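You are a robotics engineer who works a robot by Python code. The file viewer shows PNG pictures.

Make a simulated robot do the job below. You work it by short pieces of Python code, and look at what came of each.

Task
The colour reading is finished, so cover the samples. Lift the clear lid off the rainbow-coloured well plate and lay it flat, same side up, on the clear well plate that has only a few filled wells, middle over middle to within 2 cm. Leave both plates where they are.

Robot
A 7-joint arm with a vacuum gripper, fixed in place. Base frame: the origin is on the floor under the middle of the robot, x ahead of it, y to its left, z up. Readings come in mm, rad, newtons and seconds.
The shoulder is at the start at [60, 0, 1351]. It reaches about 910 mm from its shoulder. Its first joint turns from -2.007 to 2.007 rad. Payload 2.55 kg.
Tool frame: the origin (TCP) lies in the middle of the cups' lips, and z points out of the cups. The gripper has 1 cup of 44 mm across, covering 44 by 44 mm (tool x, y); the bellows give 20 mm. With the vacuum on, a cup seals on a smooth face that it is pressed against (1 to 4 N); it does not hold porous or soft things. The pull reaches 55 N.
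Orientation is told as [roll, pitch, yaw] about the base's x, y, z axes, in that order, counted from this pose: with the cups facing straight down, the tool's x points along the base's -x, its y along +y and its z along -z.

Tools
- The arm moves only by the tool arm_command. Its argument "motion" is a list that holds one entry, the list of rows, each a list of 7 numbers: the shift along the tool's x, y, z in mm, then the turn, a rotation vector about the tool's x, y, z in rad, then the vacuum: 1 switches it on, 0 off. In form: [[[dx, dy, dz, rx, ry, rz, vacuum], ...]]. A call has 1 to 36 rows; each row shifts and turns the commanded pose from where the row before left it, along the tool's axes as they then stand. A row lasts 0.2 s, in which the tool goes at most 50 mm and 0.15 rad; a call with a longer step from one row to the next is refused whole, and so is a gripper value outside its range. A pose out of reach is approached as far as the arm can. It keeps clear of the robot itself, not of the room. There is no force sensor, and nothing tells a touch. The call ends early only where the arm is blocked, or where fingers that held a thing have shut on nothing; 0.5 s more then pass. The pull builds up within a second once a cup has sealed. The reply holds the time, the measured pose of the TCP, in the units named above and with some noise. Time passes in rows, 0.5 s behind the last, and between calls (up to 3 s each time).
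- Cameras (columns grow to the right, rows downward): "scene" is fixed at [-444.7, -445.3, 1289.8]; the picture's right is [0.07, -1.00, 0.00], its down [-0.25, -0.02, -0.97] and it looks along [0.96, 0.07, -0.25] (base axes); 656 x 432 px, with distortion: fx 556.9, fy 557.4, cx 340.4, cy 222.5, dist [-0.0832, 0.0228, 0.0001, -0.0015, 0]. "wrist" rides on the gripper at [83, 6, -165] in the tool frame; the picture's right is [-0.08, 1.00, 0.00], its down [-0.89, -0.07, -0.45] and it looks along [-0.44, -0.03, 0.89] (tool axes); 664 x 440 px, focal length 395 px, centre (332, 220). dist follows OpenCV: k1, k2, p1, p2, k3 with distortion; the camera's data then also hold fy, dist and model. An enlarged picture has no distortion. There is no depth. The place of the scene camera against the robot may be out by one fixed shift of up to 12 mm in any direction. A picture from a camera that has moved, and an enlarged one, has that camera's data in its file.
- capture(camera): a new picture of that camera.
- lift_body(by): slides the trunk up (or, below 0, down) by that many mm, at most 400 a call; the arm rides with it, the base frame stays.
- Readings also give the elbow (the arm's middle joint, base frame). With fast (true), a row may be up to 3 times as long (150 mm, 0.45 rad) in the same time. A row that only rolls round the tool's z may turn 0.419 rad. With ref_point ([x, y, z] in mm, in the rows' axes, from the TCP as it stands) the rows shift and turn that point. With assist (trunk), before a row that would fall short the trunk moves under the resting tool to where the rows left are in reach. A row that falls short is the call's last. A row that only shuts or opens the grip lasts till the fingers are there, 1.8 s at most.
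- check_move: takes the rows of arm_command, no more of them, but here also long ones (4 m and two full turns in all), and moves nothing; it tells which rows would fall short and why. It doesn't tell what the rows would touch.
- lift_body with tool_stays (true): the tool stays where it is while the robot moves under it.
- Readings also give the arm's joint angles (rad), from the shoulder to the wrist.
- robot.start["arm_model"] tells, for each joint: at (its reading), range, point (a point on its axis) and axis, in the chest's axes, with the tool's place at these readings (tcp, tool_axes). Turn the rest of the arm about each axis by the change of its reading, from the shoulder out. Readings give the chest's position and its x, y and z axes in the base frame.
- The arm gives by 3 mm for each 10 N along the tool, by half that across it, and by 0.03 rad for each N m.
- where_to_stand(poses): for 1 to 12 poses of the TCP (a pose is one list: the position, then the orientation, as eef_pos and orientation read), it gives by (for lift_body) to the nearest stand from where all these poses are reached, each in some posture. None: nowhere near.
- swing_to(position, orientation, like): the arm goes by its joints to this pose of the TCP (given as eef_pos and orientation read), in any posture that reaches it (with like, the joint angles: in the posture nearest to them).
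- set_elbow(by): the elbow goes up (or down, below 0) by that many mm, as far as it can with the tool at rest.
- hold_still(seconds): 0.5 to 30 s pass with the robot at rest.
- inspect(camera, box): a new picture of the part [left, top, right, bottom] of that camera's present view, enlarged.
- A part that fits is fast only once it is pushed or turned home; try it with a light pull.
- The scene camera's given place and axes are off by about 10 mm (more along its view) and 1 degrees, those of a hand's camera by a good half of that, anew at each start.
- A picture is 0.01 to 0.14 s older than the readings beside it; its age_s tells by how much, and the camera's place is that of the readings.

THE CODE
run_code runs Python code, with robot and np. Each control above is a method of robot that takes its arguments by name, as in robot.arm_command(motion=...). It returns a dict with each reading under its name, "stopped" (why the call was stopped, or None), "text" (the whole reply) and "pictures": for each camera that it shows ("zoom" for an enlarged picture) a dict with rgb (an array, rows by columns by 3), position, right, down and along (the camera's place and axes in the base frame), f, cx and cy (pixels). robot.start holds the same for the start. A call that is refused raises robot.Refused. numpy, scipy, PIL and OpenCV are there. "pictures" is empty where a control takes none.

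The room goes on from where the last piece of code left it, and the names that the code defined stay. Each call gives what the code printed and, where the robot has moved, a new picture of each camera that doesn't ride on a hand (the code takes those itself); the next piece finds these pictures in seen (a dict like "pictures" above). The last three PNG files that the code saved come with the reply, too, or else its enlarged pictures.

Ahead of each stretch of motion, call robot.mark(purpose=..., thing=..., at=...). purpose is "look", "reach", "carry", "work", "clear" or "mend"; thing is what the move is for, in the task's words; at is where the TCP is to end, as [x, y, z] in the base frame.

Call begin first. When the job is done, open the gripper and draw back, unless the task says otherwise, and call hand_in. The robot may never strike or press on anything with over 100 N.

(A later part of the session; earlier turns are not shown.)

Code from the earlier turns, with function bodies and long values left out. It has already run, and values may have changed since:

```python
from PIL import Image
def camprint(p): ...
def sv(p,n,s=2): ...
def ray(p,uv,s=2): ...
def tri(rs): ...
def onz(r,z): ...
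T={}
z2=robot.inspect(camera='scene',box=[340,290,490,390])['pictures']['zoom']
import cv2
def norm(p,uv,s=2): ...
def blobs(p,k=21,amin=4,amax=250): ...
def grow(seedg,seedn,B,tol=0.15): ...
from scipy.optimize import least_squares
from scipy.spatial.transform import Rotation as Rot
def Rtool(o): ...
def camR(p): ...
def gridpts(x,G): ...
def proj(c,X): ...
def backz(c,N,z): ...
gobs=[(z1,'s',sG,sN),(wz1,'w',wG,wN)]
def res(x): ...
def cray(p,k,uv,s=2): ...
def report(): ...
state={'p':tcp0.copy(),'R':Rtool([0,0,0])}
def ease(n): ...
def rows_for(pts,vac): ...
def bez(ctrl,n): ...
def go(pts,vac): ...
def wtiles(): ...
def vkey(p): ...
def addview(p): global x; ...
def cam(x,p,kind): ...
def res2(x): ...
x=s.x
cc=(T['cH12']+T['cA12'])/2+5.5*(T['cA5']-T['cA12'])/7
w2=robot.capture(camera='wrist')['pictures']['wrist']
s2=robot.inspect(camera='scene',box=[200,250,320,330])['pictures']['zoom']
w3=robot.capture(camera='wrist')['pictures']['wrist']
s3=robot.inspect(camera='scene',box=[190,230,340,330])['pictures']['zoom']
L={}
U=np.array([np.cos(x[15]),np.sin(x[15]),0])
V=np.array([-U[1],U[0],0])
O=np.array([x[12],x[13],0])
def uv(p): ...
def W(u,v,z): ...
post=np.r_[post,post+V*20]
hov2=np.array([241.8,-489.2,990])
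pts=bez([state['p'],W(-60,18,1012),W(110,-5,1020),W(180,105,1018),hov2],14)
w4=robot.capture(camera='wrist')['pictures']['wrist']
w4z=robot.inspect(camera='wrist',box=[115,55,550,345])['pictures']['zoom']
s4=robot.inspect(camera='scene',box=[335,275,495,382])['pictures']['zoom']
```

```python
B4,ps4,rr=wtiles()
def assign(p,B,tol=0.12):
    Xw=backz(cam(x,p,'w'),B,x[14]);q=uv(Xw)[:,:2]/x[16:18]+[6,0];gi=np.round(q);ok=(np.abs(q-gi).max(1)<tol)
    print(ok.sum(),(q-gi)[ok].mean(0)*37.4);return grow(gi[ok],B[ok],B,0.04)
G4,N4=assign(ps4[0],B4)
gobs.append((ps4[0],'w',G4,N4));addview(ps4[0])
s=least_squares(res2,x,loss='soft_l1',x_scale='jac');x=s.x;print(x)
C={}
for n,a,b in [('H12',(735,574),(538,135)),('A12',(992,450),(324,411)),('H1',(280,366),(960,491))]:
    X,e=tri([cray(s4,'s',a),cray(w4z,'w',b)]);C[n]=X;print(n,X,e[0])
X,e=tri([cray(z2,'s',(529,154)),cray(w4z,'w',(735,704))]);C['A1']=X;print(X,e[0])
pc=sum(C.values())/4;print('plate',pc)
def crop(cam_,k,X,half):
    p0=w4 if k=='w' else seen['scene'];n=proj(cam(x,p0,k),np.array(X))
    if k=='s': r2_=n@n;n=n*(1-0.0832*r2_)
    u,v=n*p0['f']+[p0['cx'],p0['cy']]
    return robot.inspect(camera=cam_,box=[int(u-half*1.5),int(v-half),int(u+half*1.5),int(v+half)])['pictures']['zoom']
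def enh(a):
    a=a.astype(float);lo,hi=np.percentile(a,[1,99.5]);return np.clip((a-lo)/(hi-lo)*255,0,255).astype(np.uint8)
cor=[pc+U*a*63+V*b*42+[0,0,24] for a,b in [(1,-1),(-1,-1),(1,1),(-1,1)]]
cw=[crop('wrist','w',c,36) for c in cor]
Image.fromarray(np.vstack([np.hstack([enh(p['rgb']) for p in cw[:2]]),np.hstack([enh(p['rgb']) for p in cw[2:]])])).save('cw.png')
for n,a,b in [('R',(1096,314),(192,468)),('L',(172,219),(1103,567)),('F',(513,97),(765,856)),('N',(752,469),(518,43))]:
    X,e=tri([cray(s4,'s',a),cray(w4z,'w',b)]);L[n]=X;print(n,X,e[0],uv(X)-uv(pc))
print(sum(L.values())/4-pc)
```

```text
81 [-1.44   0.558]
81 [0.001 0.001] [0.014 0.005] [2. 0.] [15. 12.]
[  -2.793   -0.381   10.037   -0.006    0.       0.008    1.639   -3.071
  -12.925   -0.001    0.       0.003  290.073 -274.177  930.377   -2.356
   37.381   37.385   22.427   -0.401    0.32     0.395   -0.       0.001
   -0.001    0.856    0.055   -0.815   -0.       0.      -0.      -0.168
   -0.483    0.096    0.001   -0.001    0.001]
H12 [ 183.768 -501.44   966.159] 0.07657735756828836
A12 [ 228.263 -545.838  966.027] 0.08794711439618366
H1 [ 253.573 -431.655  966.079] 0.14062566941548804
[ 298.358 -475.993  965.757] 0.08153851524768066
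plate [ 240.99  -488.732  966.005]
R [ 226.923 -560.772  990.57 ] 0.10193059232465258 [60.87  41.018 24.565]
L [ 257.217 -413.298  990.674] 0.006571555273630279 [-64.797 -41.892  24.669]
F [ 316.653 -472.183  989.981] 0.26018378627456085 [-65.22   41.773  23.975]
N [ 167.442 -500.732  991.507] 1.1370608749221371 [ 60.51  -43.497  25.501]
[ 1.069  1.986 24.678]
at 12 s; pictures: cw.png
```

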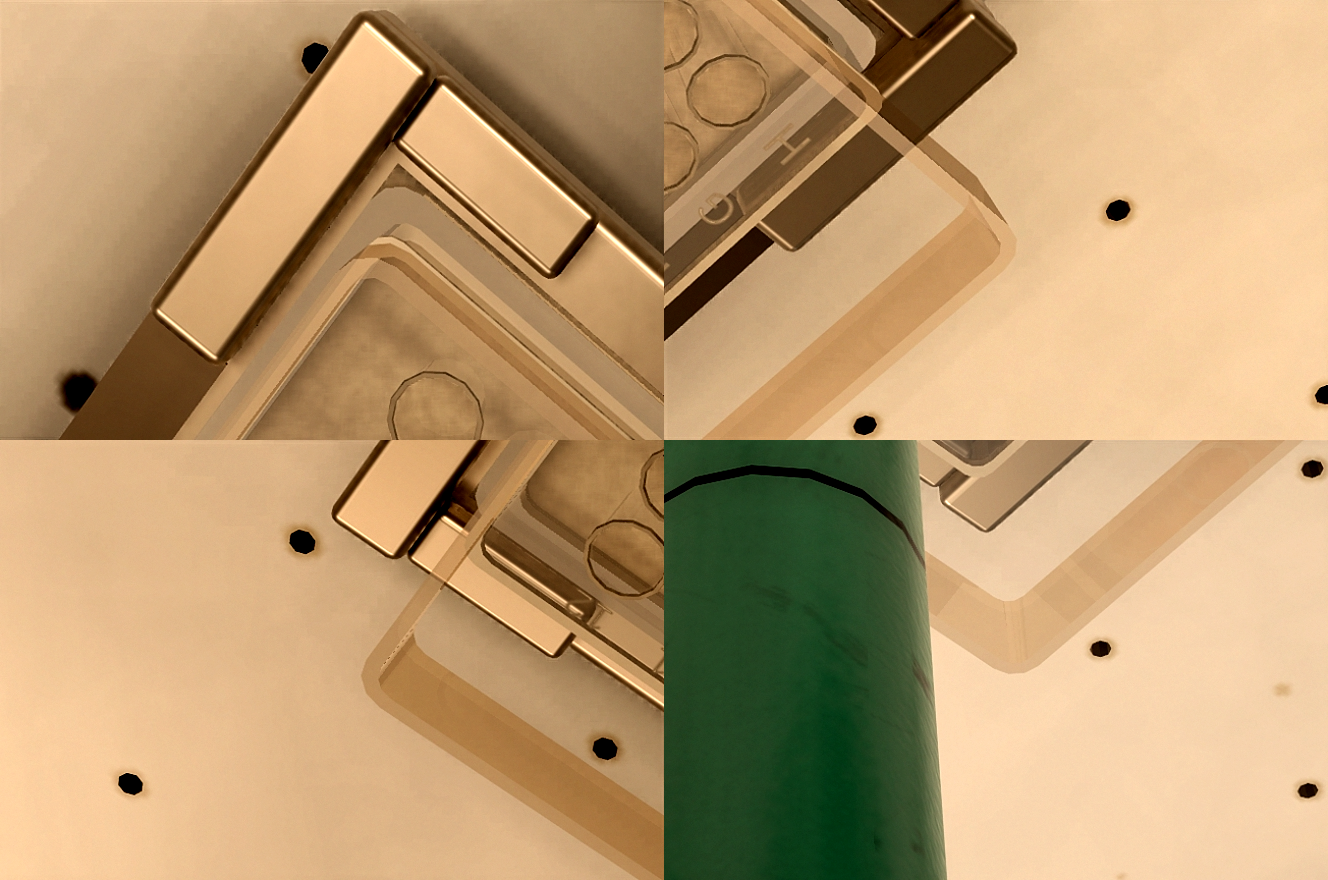

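```python
t=state['p']+[-1.1,-1.7,-13.5]
robot.mark(purpose='carry',thing='clear lid onto the clear well plate',at=[t[0],t[1],967])
pts=bez([state['p'],state['p']+[-1.1,-1.7,-5],t],4)
r5=go(pts,1)
w5z=robot.inspect(camera='wrist',box=[115,55,550,345])['pictures']['zoom'];sv(w5z,'w5z.png');camprint(w5z)
s5=robot.inspect(camera='scene',box=[345,283,480,373])['pictures']['zoom'];sv(s5,'s5.png')
B5,ps5,rr=wtiles();G5,N5=assign(ps5[0],B5)
gobs.append((ps5[0],'w',G5,N5));addview(ps5[0])
s=least_squares(res2,x,loss='soft_l1',x_scale='jac');x=s.x
c4=cam(x,w4z,'w');c5=cam(x,w5z,'w')
for n in 'RLF':
    X=c5[0]+c5[1]@(c4[1].T@(L[n]-c4[0]));print(n,X,uv(X)-uv(pc))
```

```text
time: 13.1
eef_pos: [242.1, -490.5, 977.3]
orientation: [-0.005, 0.0, 0.001]
joint angles: [1.213, 0.916, 0.367, 1.115, -0.003, 0.744, -1.211]
elbow: [158.3, -265.5, 1456.7]
joints allow a turn about the tool's z of: [4.189, -1.745]
trunk travel left (down, up): [-903.0, 87.0]
chest position: [-2.1, 3.2, 1350.5]
chest axes: [[1.0, 0.0, 0.0016], [0.0, 1.0, -0.0024], [-0.0016, 0.0024, 1.0]] None cmd [ 240.7 -490.9  976.5]
{'position': array([ 159.1, -482.5, 1140.3]), 'right': array([ 0.079,  0.997, -0.003]), 'down': array([ 0.893, -0.069,  0.444]), 'along': array([ 0.442, -0.037, -0.896]), 'f': 599.7, 'cx': 331.2, 'cy': 250.3, 'age_s': 0.038, 'rgb': (440, 664, 3)}
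74 [ 1.051 -1.062]
71 [0.    0.001] [0.004 0.003] [2. 0.] [15. 12.]
R [ 225.17  -562.188  977.114] [63.112 40.781 11.108]
L [ 255.481 -414.718  977.153] [-62.565 -42.114  11.147]
F [ 314.91 -473.61  976.49] [-62.978  41.551  10.484]
at 13 s; pictures: scene, w5z.png, s5.png
```

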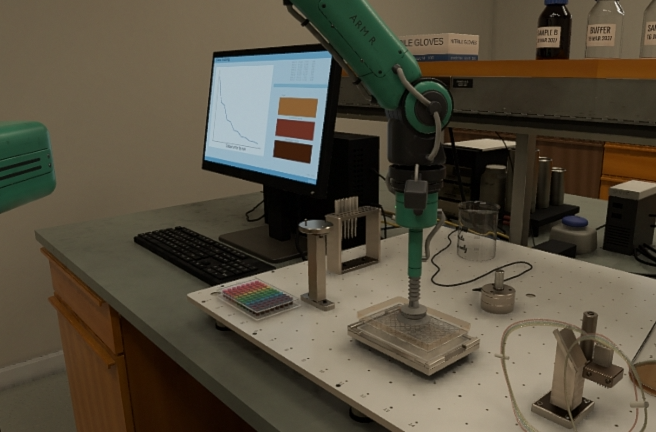

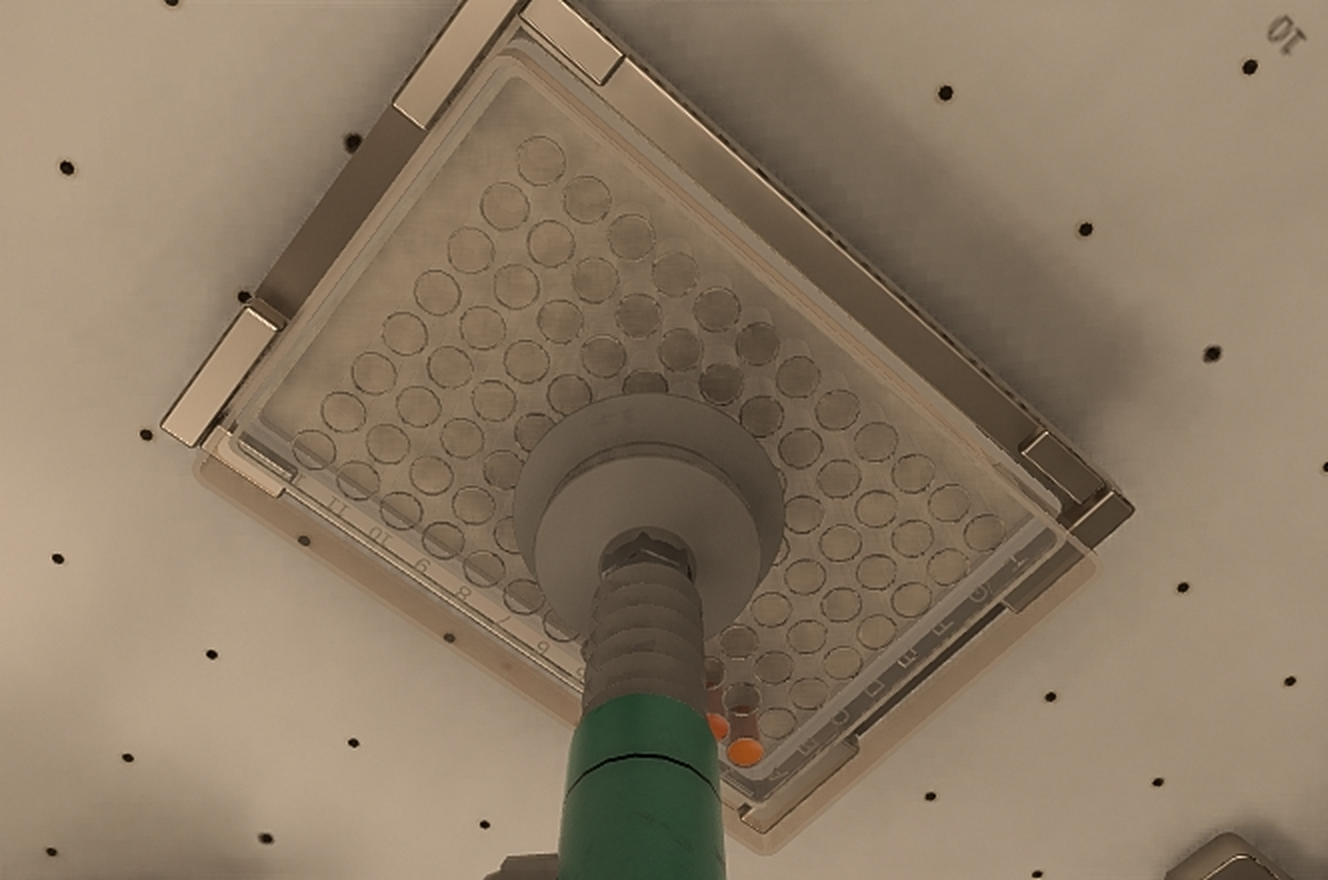

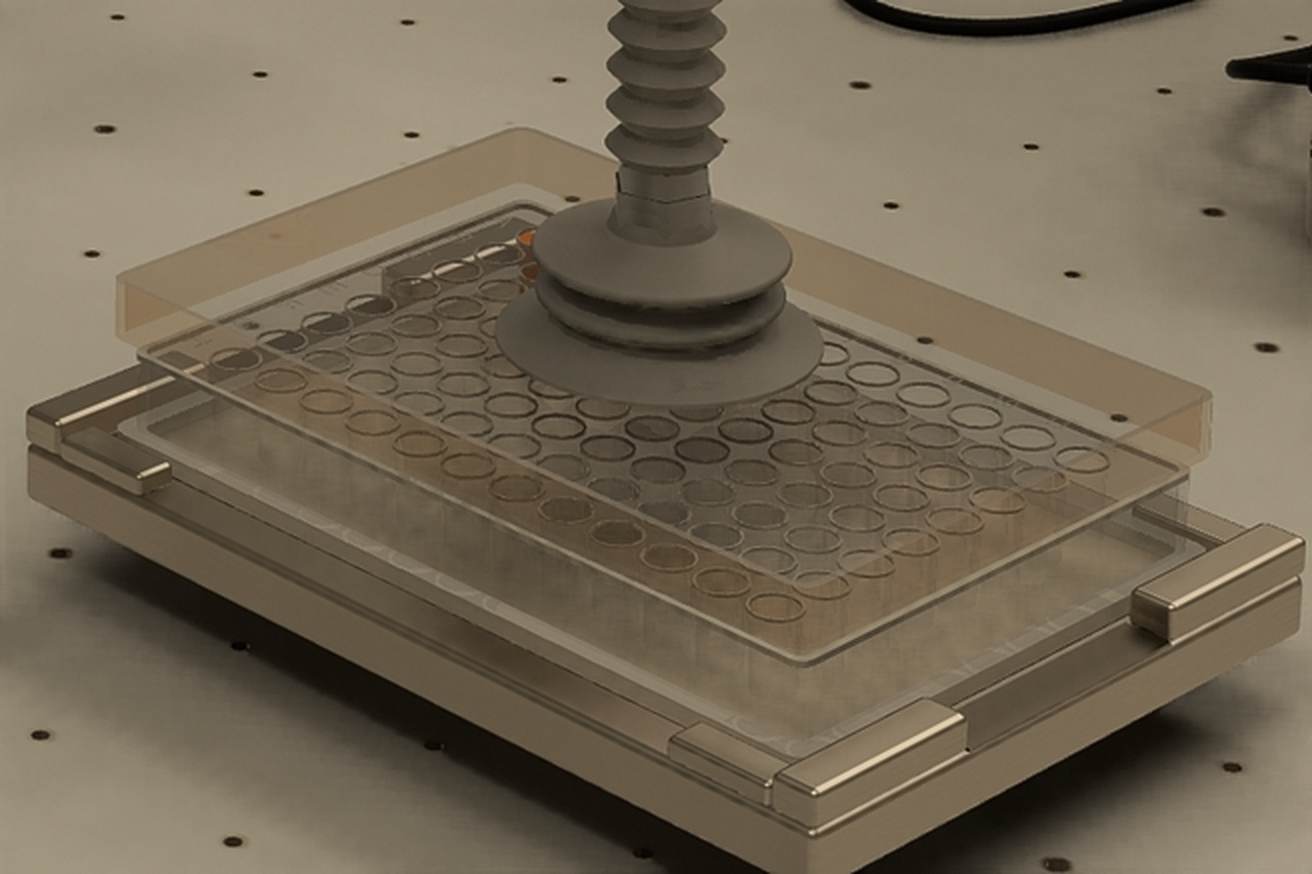

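```python
p=state['p'].copy()
pts=[p+[0.5,-0.2,-1.8],p+[0.5,-0.2,-5],p+[0.5,-0.2,-8.3],p+[0.5,-0.2,-10.1]]
robot.mark(purpose='carry',thing='clear lid onto the clear well plate',at=pts[-1].tolist())
r6=go(pts,1)
w6z=robot.inspect(camera='wrist',box=[115,55,550,345])['pictures']['zoom'];sv(w6z,'w6z.png');camprint(w6z)
s6=robot.inspect(camera='scene',box=[345,283,480,373])['pictures']['zoom'];sv(s6,'s6.png')
B6,ps6,rr=wtiles();G6,N6=assign(ps6[0],B6)
gobs.append((ps6[0],'w',G6,N6));addview(ps6[0])
s=least_squares(res2,x,loss='soft_l1',x_scale='jac');x=s.x
c4=cam(x,w4z,'w');c6=cam(x,w6z,'w')
for n in 'RLF':
    X=c6[0]+c6[1]@(c4[1].T@(L[n]-c4[0]));print(n,X,uv(X)-uv(pc))
```

```text
time: 14.0
eef_pos: [243.1, -491.7, 971.8]
orientation: [0.003, 0.008, -0.001]
joint angles: [1.211, 0.949, 0.354, 1.084, -0.007, 0.764, -1.206]
elbow: [160.9, -270.4, 1449.3]
joints allow a turn about the tool's z of: [4.189, -1.745]
trunk travel left (down, up): [-903.0, 87.0]
chest position: [-2.4, 5.4, 1351.1]
chest axes: [[1.0, 0.0001, 0.0019], [-0.0001, 1.0, -0.0033], [-0.0019, 0.0033, 1.0]] None cmd [ 241.2 -491.1  966.4]
{'position': array([ 161.2, -485.2, 1137.3]), 'right': array([0.078, 0.997, 0.004]), 'down': array([ 0.895, -0.072,  0.439]), 'along': array([ 0.438, -0.031, -0.898]), 'f': 599.7, 'cx': 331.2, 'cy': 250.3, 'age_s': 0.019, 'rgb': (440, 664, 3)}
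67 [0.115 0.043]
66 [0.001 0.001] [0.004 0.003] [ 2. -0.] [15. 11.]
R [ 226.343 -563.587  972.381] [63.271 42.599  6.375]
L [ 256.725 -416.134  973.342] [-62.444 -40.233   7.336]
F [ 316.121 -475.047  971.927] [-62.819  43.423   5.921]
at 14 s; pictures: scene, w6z.png, s6.png
```

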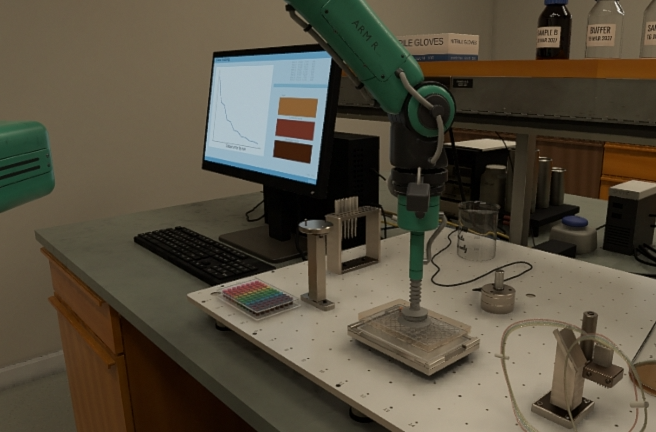

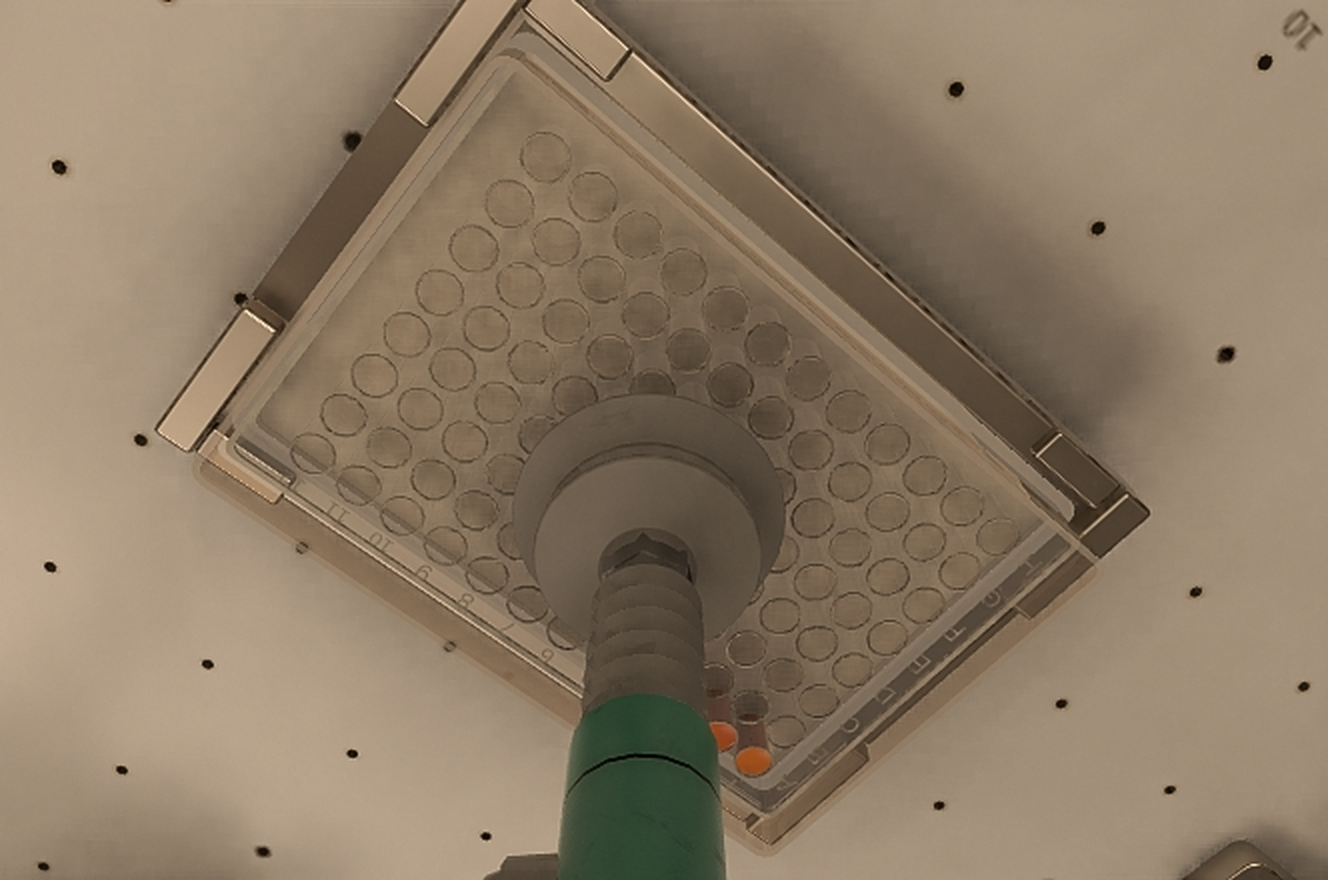

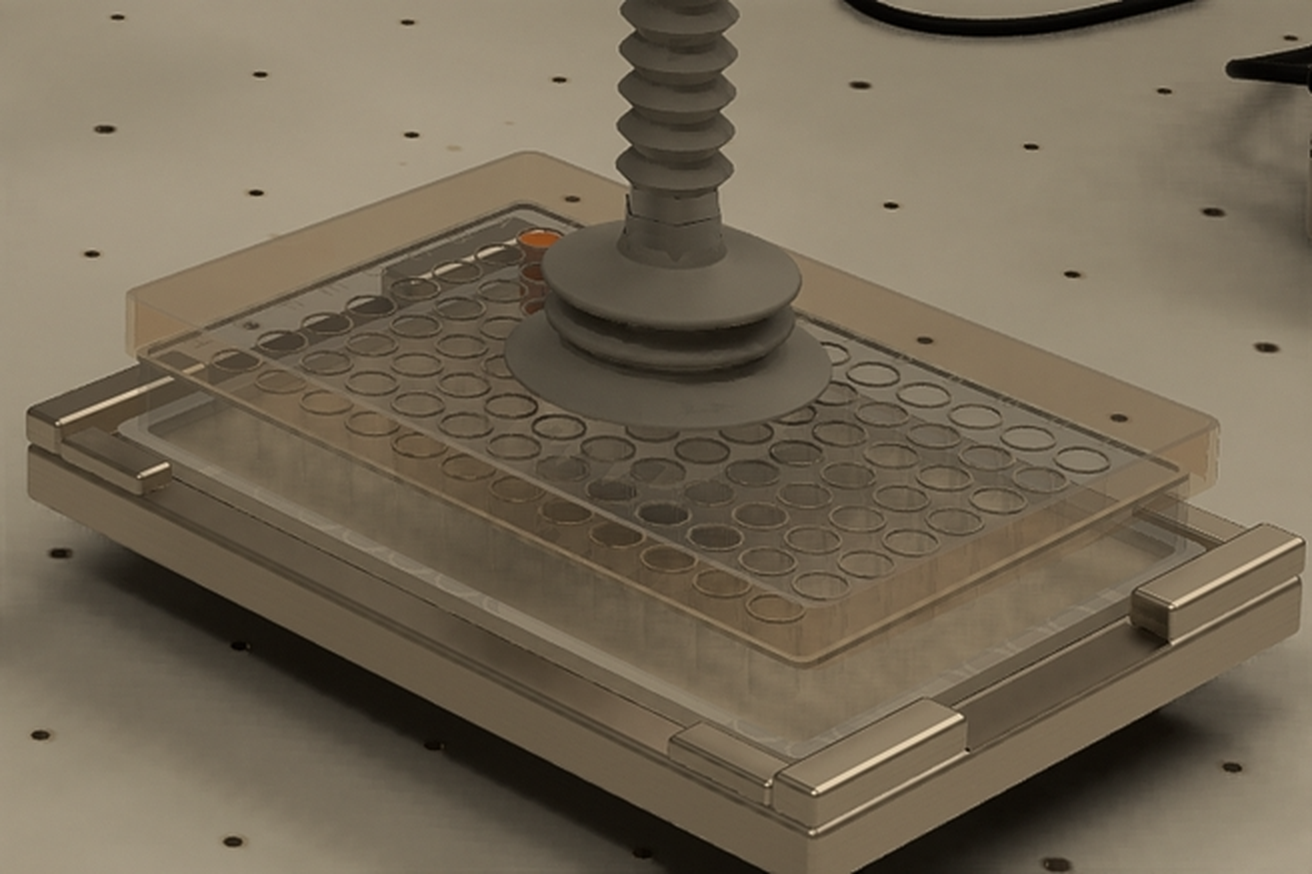

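```python
def rect(p,k,us,vs,z):
    uu,vv=np.meshgrid(us,vs);X=pc[None,None]*[1,1,0]+uu[...,None]*U+vv[...,None]*V+[0,0,z]
    n=proj(cam(x,p,k),X);m=(n*p['f']+[p['cx'],p['cy']]).astype(np.float32)
    return cv2.remap(p['rgb'],m[...,0],m[...,1],cv2.INTER_CUBIC)
from PIL import ImageDraw
def panel(p,k,a,b,z,h=8,sc=20):
    us=a*62+np.arange(-h*sc,h*sc)/sc;vs=b*41+np.arange(-h*sc,h*sc)/sc
    im=Image.fromarray(enh(rect(p,k,us,vs,z)));d=ImageDraw.Draw(im)
    for i in range(-h+1,h):
        q=(i+h)*sc;d.line([(q,0),(q,8)],fill='blue');d.line([(0,q),(8,q)],fill='blue')
        if i%2==0:
            d.text((q-8,9),str(a*62+i),fill='blue');d.text((10,q-5),str(b*41+i),fill='blue')
        for j in range(-h+2,h): d.point((q,(j+h)*sc),fill='blue')
    return np.array(im)
ab=[(1,-1),(-1,-1),(1,1),(-1,1)]
Image.fromarray(np.vstack([np.hstack([panel(p,'w',a,b,z) for p,(a,b) in zip(cw,ab)]) for z in (965.6,990.5,981.4)])).save('rect.png')
w4_=w4;w4=robot.capture(camera='wrist')['pictures']['wrist']
cs=[crop('scene','s',pc+U*a*62+V*b*41,16) for a,b in ab]
Image.fromarray(np.vstack([np.hstack([enh(p['rgb']) for p in cs[:2]]),np.hstack([enh(p['rgb']) for p in cs[2:]])])).save('cs.png')
cw6=[crop('wrist','w',pc+U*a*62+V*b*41,30) for a,b in ab]
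Image.fromarray(np.vstack([np.hstack([enh(p['rgb']) for p in cw6[:2]]),np.hstack([enh(p['rgb']) for p in cw6[2:]])])).save('cw6.png')
```

```text
at 14 s; pictures: rect.png, cs.png, cw6.png
```

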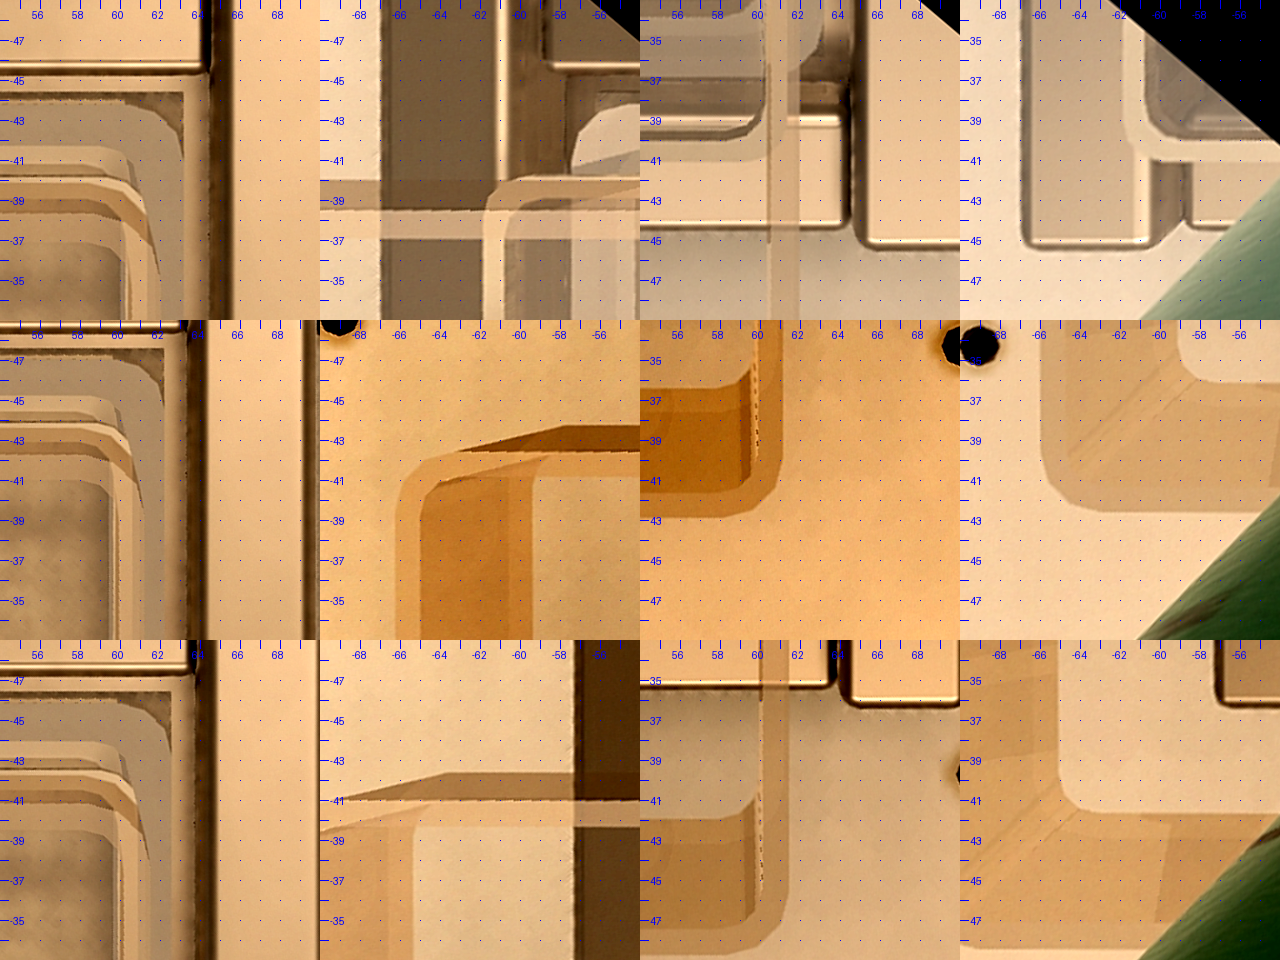

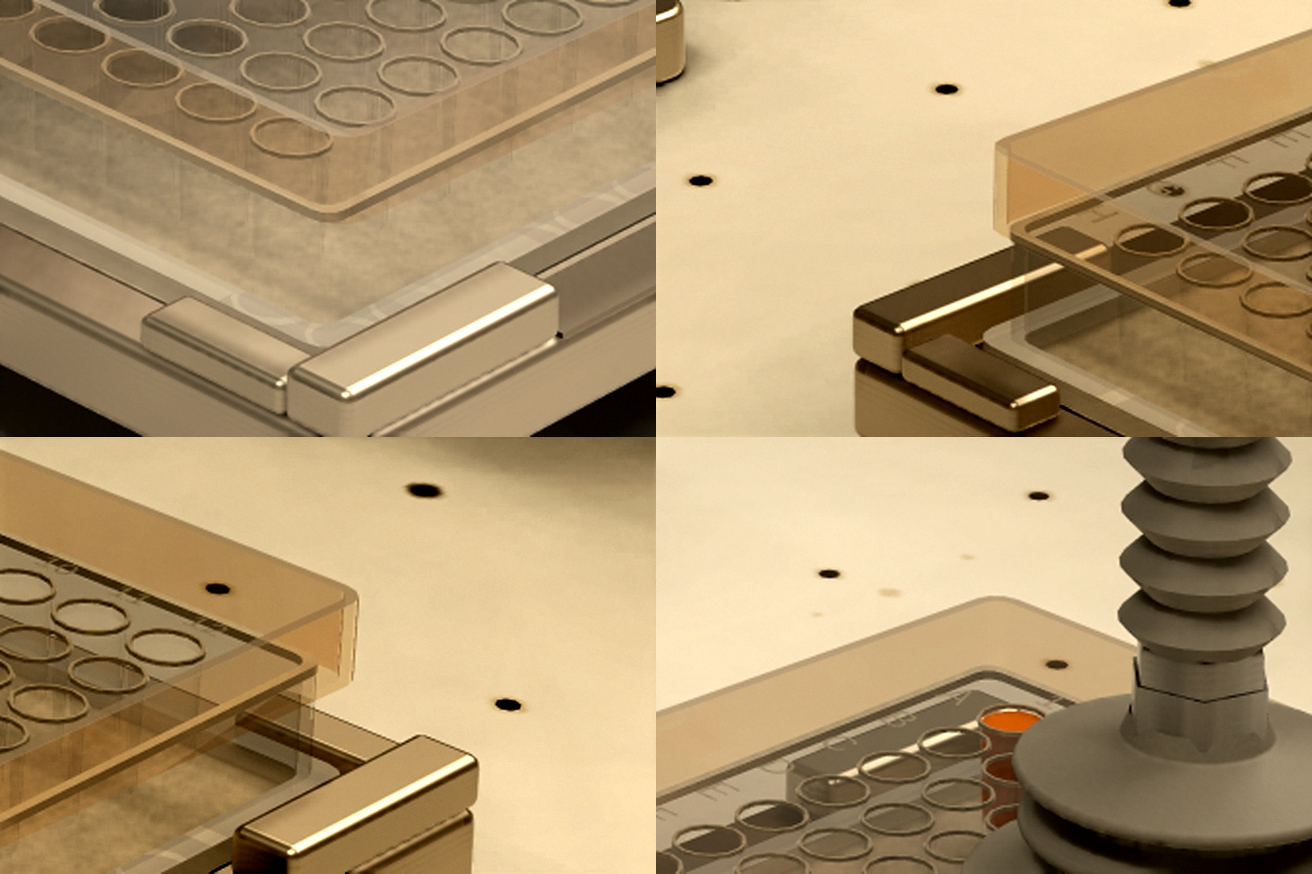

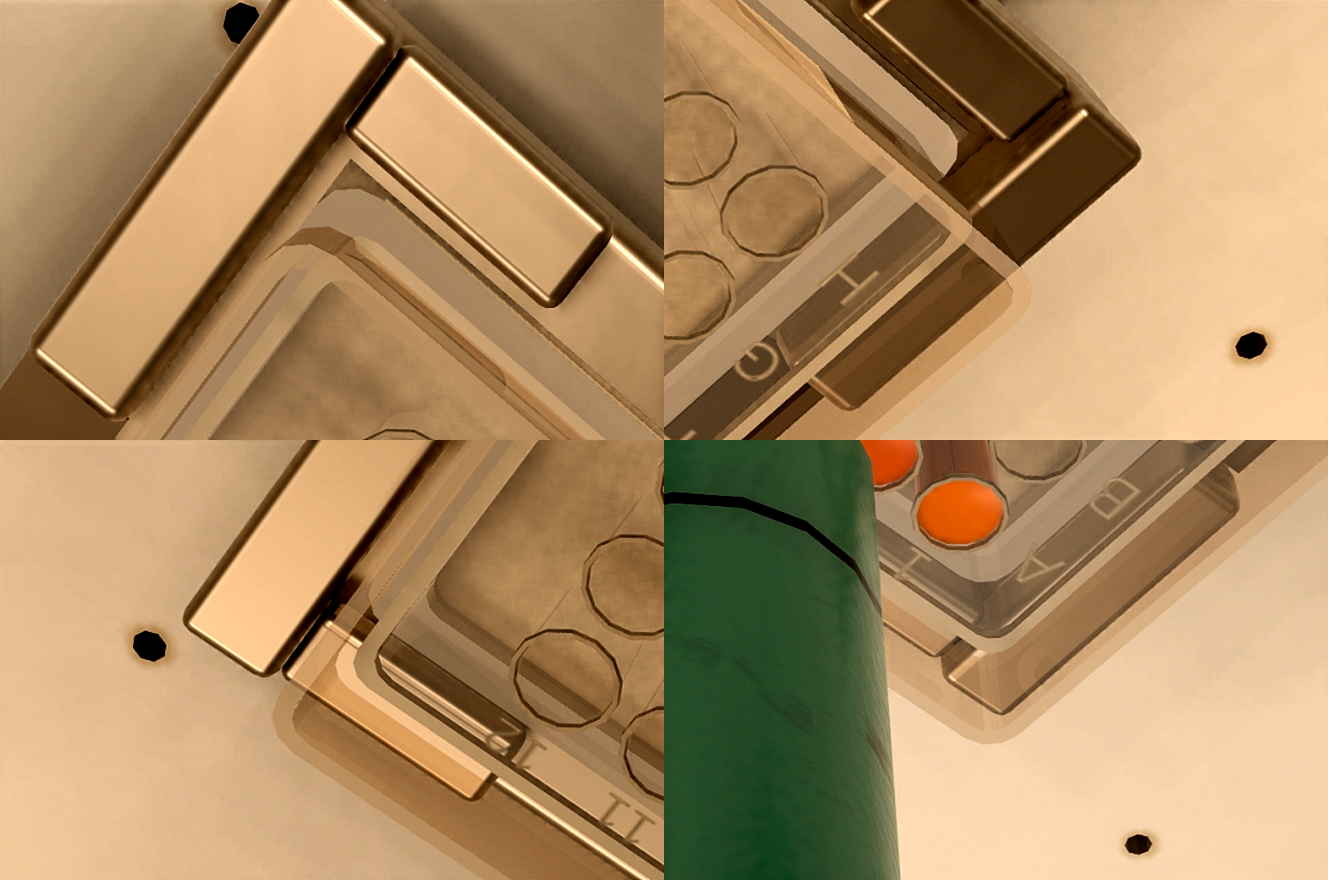

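```python
for p in (w2,w3):
    B=np.array(blobs(p,21,3,120));G,N=assign(p,B);gobs.append((p,'w',G,N));addview(p)
s=least_squares(res2,x,loss='soft_l1',x_scale='jac');x=s.x
c4=cam(x,w4z,'w')
Lc=np.array([pc*[1,1,0]+U*a+V*b+[0,0,990.5] for a,b in [(61.2,-42.5),(-66.2,-42.5),(61.2,42.8),(-66.2,42.8)]])
def lidnow(p):
    c=cam(x,p,'w');c4=cam(x,w4z,'w');R=c[1]@c4[1].T
    X=c[0]+(Lc-c4[0])@R.T;rv=Rot.from_matrix(R).as_rotvec()
    return X,np.array([rv@U,rv@V,rv[2]])
for n,p in [('grasp',w2),('lift',w3),('h4',w4z),('h5',w5z),('h6',w6z)]:
    X,rv=lidnow(p);print(n,X.mean(0),uv(X.mean(0))-uv(pc),X[:,2],rv*1000)
# pressed rainbow plate heights
for n,rs in {'H12':[cray(s2,'s',(629,638)),cray(w2,'w',(577,228))],'H1':[cray(s2,'s',(271,440)),cray(w2,'w',(884,479))],'A12':[cray(s2,'s',(993,519)),cray(w2,'w',(424,424))],'lidR':[cray(s2,'s',(1100,520)),cray(w2,'w',(354,417))],'lidL':[cray(s2,'s',(160,426)),cray(w2,'w',(951,481))]}.items(): print(n,tri(rs))
for n,rs in {'N':[cray(s3,'s',(583,720)),cray(w3,'w',(574,148))],'R':[cray(s3,'s',(961,596)),cray(w3,'w',(406,370))],'L':[cray(s3,'s',(235,521)),cray(w3,'w',(890,421))],'F':[cray(s3,'s',(588,419)),cray(w3,'w',(712,586))]}.items(): print(n,tri(rs),uv(onz(rs[0],944.4)))
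```

```text
24 [-0.359 -0.095]
24 [0.001 0.   ] [0.003 0.001] [2. 0.] [7. 8.]
30 [0.368 0.604]
30 [0.001 0.001] [0.003 0.002] [2. 0.] [ 8. 10.]
grasp [ 389.947 -247.115  946.294] [-276.151  -65.632  -19.712] [945.838 946.345 946.243 946.75 ] [4.746 3.979 0.425]
lift [ 388.467 -244.983  986.028] [-276.611  -68.187   20.022] [985.951 986.361 985.694 986.105] [-3.01   3.222 -0.256]
h4 [ 242.865 -487.071  990.5  ] [-2.5    0.15  24.495] [990.5 990.5 990.5 990.5] [0. 0. 0.]
h5 [ 241.119 -488.489  977.007] [-0.263 -0.081 11.002] [977.009 976.974 977.041 977.006] [ 0.373 -0.275 -0.12 ]
h6 [ 242.327 -489.896  972.735] [-0.123  1.769  6.73 ] [973.031 973.175 972.295 972.439] [-8.63   1.127 -0.586]
H12 (array([ 333.455, -260.87 ,  944.064]), [np.float64(0.0022895719386223667), np.float64(0.0022895719386403276)])
H1 (array([ 402.902, -190.92 ,  944.237]), [np.float64(0.1852985838238949), np.float64(0.185298583823899)])
A12 (array([ 377.989, -305.11 ,  944.106]), [np.float64(0.12420616927861569), np.float64(0.12420616927871708)])
lidR (array([ 374.063, -321.307,  945.809]), [np.float64(0.3038988781105664), np.float64(0.3038988781105876)])
lidL (array([ 403.952, -173.957,  945.721]), [np.float64(0.15595027180553492), np.float64(0.15595027180554402)])
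N (array([ 319.468, -262.031,  943.576]), [np.float64(0.32515480195024427), np.float64(0.32515480195033897)]) [-27.593  11.454 944.4  ]
R (array([ 376.512, -319.451,  943.555]), [np.float64(0.3077021670649171), np.float64(0.3077021670649259)]) [-27.525  92.272 944.4  ]
L (array([ 404.738, -176.9  ,  944.183]), [np.float64(0.24379590085106856), np.float64(0.24379590085111427)]) [-149.035   12.048  944.4  ]
F (array([ 460.94 , -233.383,  944.642]), [np.float64(0.5206164307122765), np.float64(0.5206164307122133)]) [-150.101   91.556  944.4  ]
at 14 s; pictures: none, as the robot has not moved
```

```python
def px(p,k,X,s=2): return (proj(cam(x,p,k),X)*p['f']+[p['cx'],p['cy']]+0.5)*s-0.5
X5,_=lidnow(w5z);X6,_=lidnow(w6z)
print(px(s5,'s',X5));print(px(s6,'s',X6)-px(s5,'s',X5))
def as4(p):
    q=dict(p)
    for k in ('position','right','down','along'): q[k]=w4z[k]
    return q
Image.fromarray(np.vstack([np.hstack([panel(p,'w',a,b,990.5) for p,(a,b) in zip(cw,ab)]),np.hstack([panel(as4(p),'w',a,b,990.5) for p,(a,b) in zip(cw6,ab)]),np.hstack([panel(p,'w',a,b,965.3) for p,(a,b) in zip(cw6,ab)])])).save('rect.png')
def side(p,v,u0,u1,sc=16):
    uu,zz=np.meshgrid(np.arange(u0*sc,u1*sc)/sc,980-np.arange(0,25*sc)/sc)
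    X=pc*[1,1,0]+uu[...,None]*U+v*V+zz[...,None]*[0,0,1]
    m=(proj(cam(x,p,'s'),X)*p['f']+[p['cx'],p['cy']]).astype(np.float32)
    im=Image.fromarray(enh(cv2.remap(p['rgb'],m[...,0],m[...,1],cv2.INTER_CUBIC,borderMode=cv2.BORDER_REPLICATE)));d=ImageDraw.Draw(im)
    for i in range(1,25): d.line([(0,i*sc),(8,i*sc)],fill='blue');d.text((10,i*sc-5),str(980-i),fill='blue');[d.point((k,i*sc),fill='blue') for k in range(40,im.width,16)]
    return np.array(im)
Image.fromarray(np.vstack([np.hstack([side(cs[1],-40.6,-70,-35),side(cs[0],-40.6,35,70)]),np.hstack([side(s5,-42.7,-70,-35),side(s5,-42.7,35,70)])])).save('side.png')
```

```text
[[ 804.243  595.257]
 [ 104.838  277.526]
 [1221.078  393.333]
 [ 520.527  120.342]]
[[ 9.264 24.882]
 [10.385 21.409]
 [ 7.25  28.949]
 [ 8.682 25.179]]
at 14 s; pictures: rect.png, side.png
```

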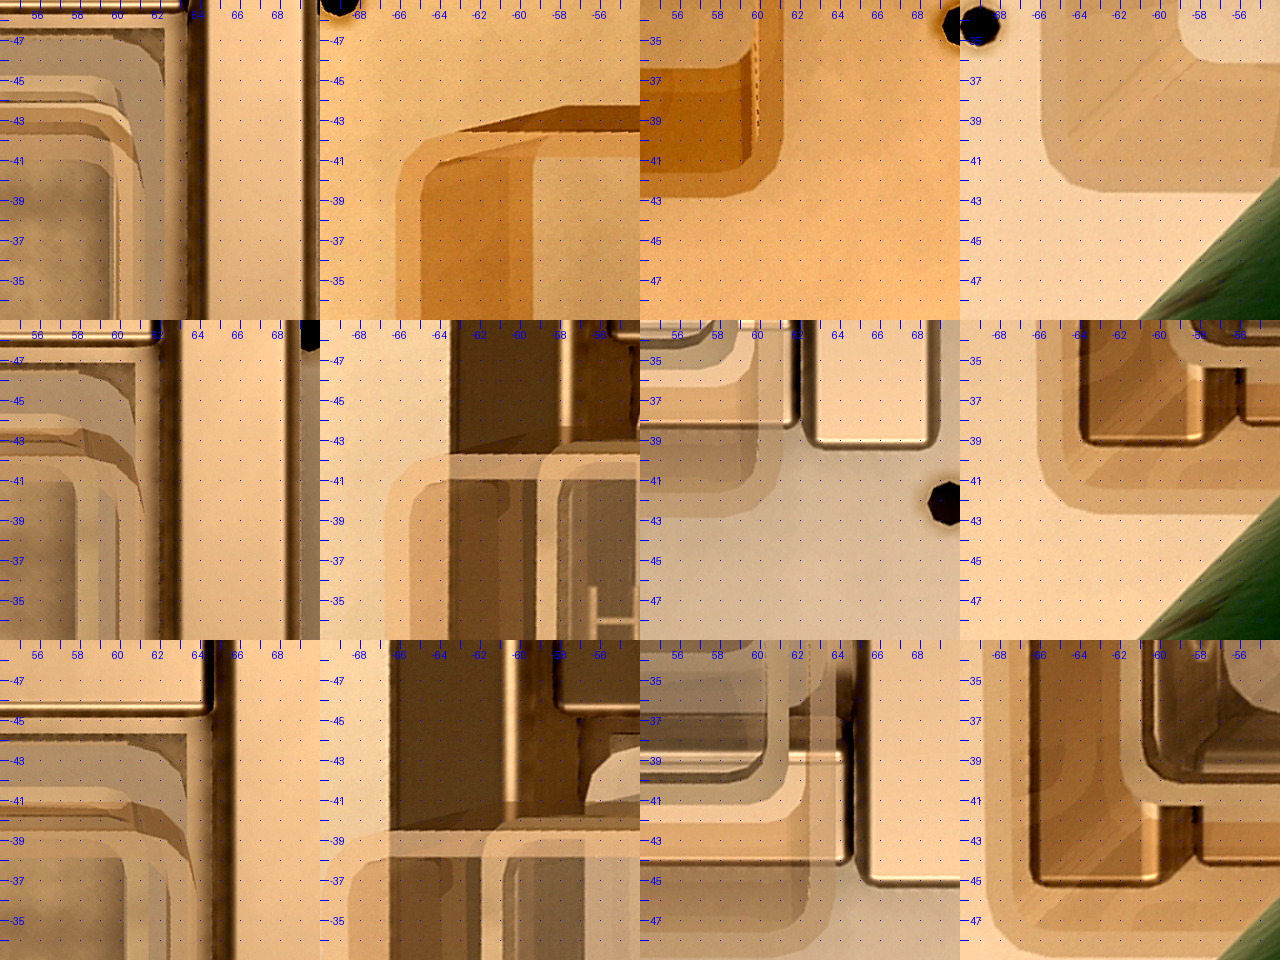

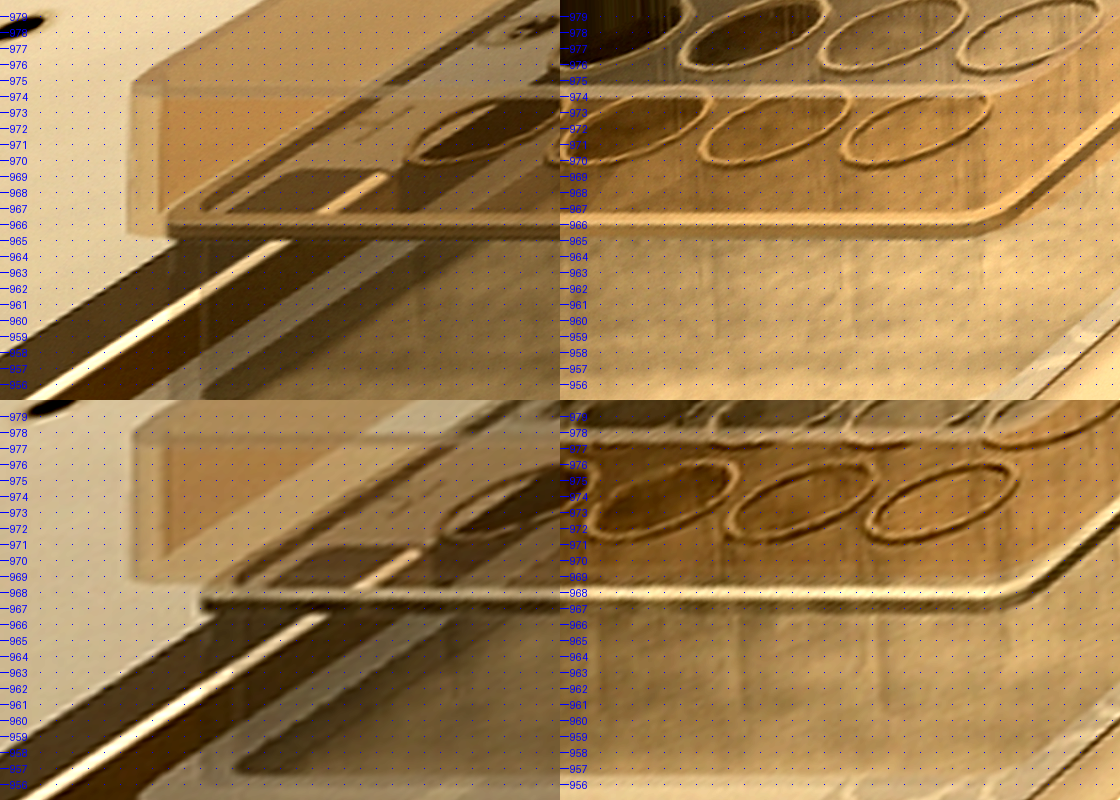

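```python
p=state['p'].copy()
pts=[p-V*0.2+[0,0,3.5],p-V*0.6+[0,0,6.6],p-V*1.0+[0,0,7.3]]
robot.mark(purpose='mend',thing='clear lid caught on the rim of the clear well plate',at=pts[-1].tolist())
r7=go(pts,1)
def measure(tag):
    global x
    B,ps,_=wtiles();G,N=assign(ps[0],B)
    gobs.append((ps[0],'w',G,N));addview(ps[0])
    x=least_squares(res2,x,loss='soft_l1',x_scale='jac').x
    X,rv=lidnow(ps[0]);print(tag,uv(X.mean(0))-uv(pc)-[-0.45,0.4,0],X[:,2],rv*1000)
    sz=robot.inspect(camera='scene',box=[345,283,480,373])['pictures']['zoom'];sv(sz,tag+'.png');return sz
s7=measure('s7')
```

```text
time: 14.9
eef_pos: [242.2, -490.5, 973.1]
orientation: [-0.005, -0.001, 0.001]
joint angles: [1.213, 0.923, 0.367, 1.11, -0.003, 0.742, -1.211]
elbow: [160.8, -267.5, 1453.5]
joints allow a turn about the tool's z of: [4.189, -1.745]
trunk travel left (down, up): [-903.0, 87.0]
chest position: [-2.0, 3.1, 1349.1]
chest axes: [[1.0, 0.0, 0.0016], [0.0, 1.0, -0.0025], [-0.0016, 0.0025, 1.0]] None cmd [ 240.493 -490.393  973.7  ]
68 [-1.064 -1.171]
68 [0.001 0.001] [0.004 0.009] [ 2. -0.] [15. 11.]
s7 [ 0.278 -0.18   8.123] [974.119 974.065 974.191 974.137] [ 0.842 -0.424 -0.03 ]
at 15 s; pictures: scene, s7.png
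```

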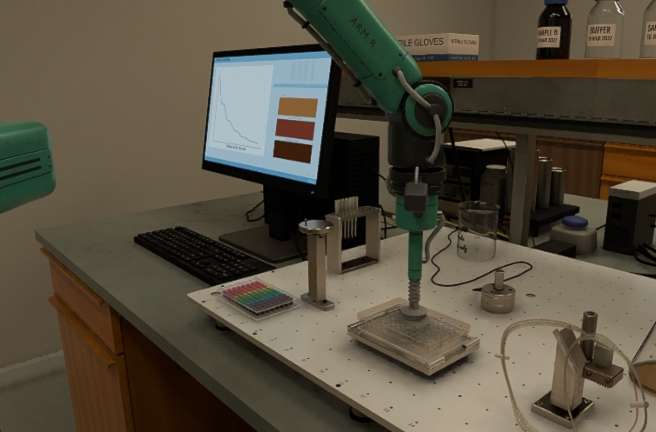

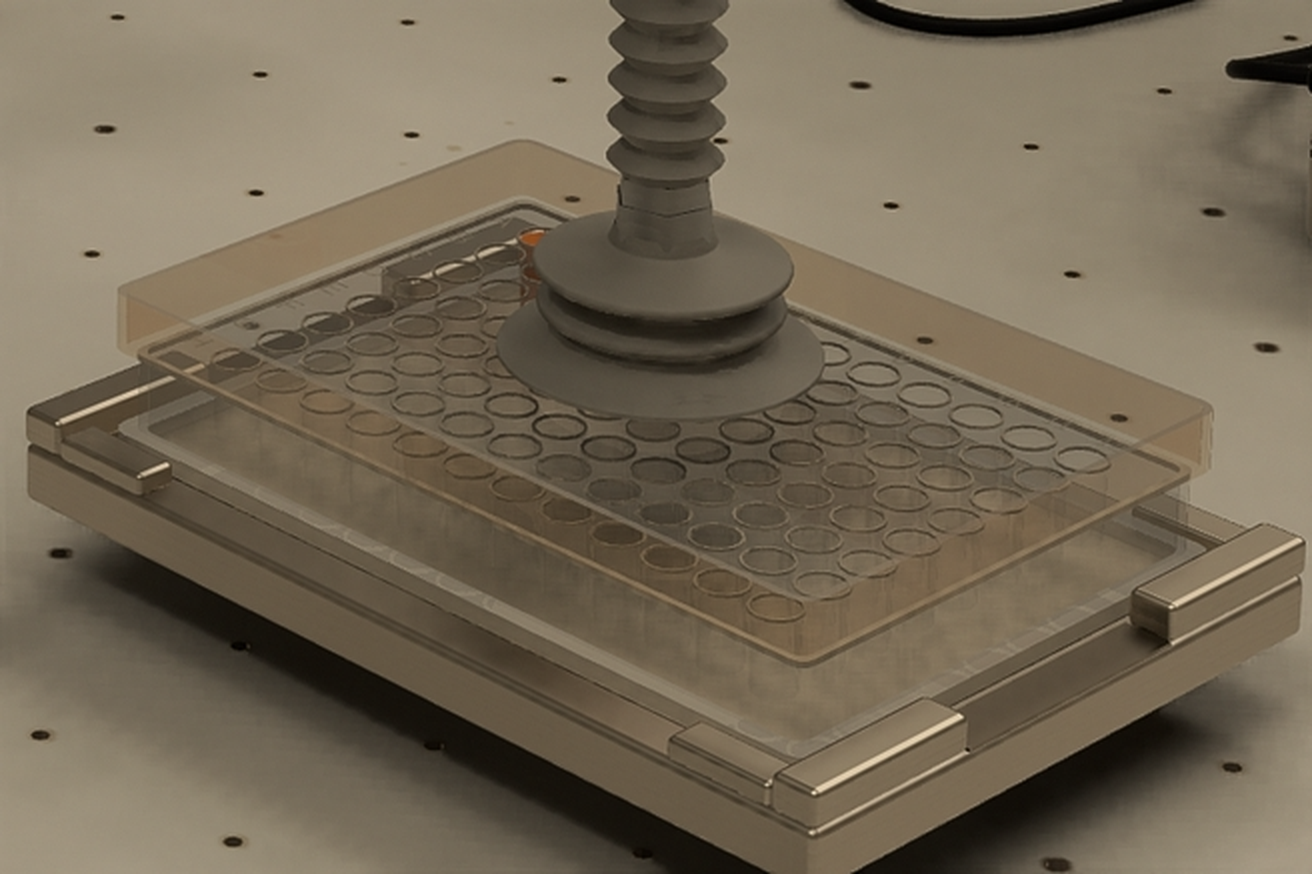

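```python
p=state['p'].copy()
d=-V*0.15-U*0.2
pts=[p+d+[0,0,-1.2],p+d+[0,0,-3.5]]
robot.mark(purpose='carry',thing='clear lid onto the clear well plate',at=(p+d+[0,0,-7]).tolist())
r8=go(pts,1)
s8=measure('s8')
```

```text
time: 15.6
eef_pos: [242.4, -490.6, 971.0]
orientation: [-0.005, -0.001, 0.001]
joint angles: [1.213, 0.93, 0.368, 1.107, -0.003, 0.738, -1.21]
elbow: [161.4, -266.6, 1452.9]
joints allow a turn about the tool's z of: [4.189, -1.745]
trunk travel left (down, up): [-903.0, 87.0]
chest position: [-1.9, 3.0, 1349.1]
chest axes: [[1.0, 0.0, 0.0016], [0.0, 1.0, -0.0024], [-0.0016, 0.0024, 1.0]] None cmd [ 240.529 -490.145  970.2  ]
69 [ 1.478 -0.118]
67 [0.    0.001] [0.003 0.008] [2. 0.] [15. 11.]
s8 [-0.155 -0.352  5.262] [971.26  971.238 971.295 971.274] [ 0.414 -0.17  -0.046]
at 16 s; pictures: scene, s8.png
```

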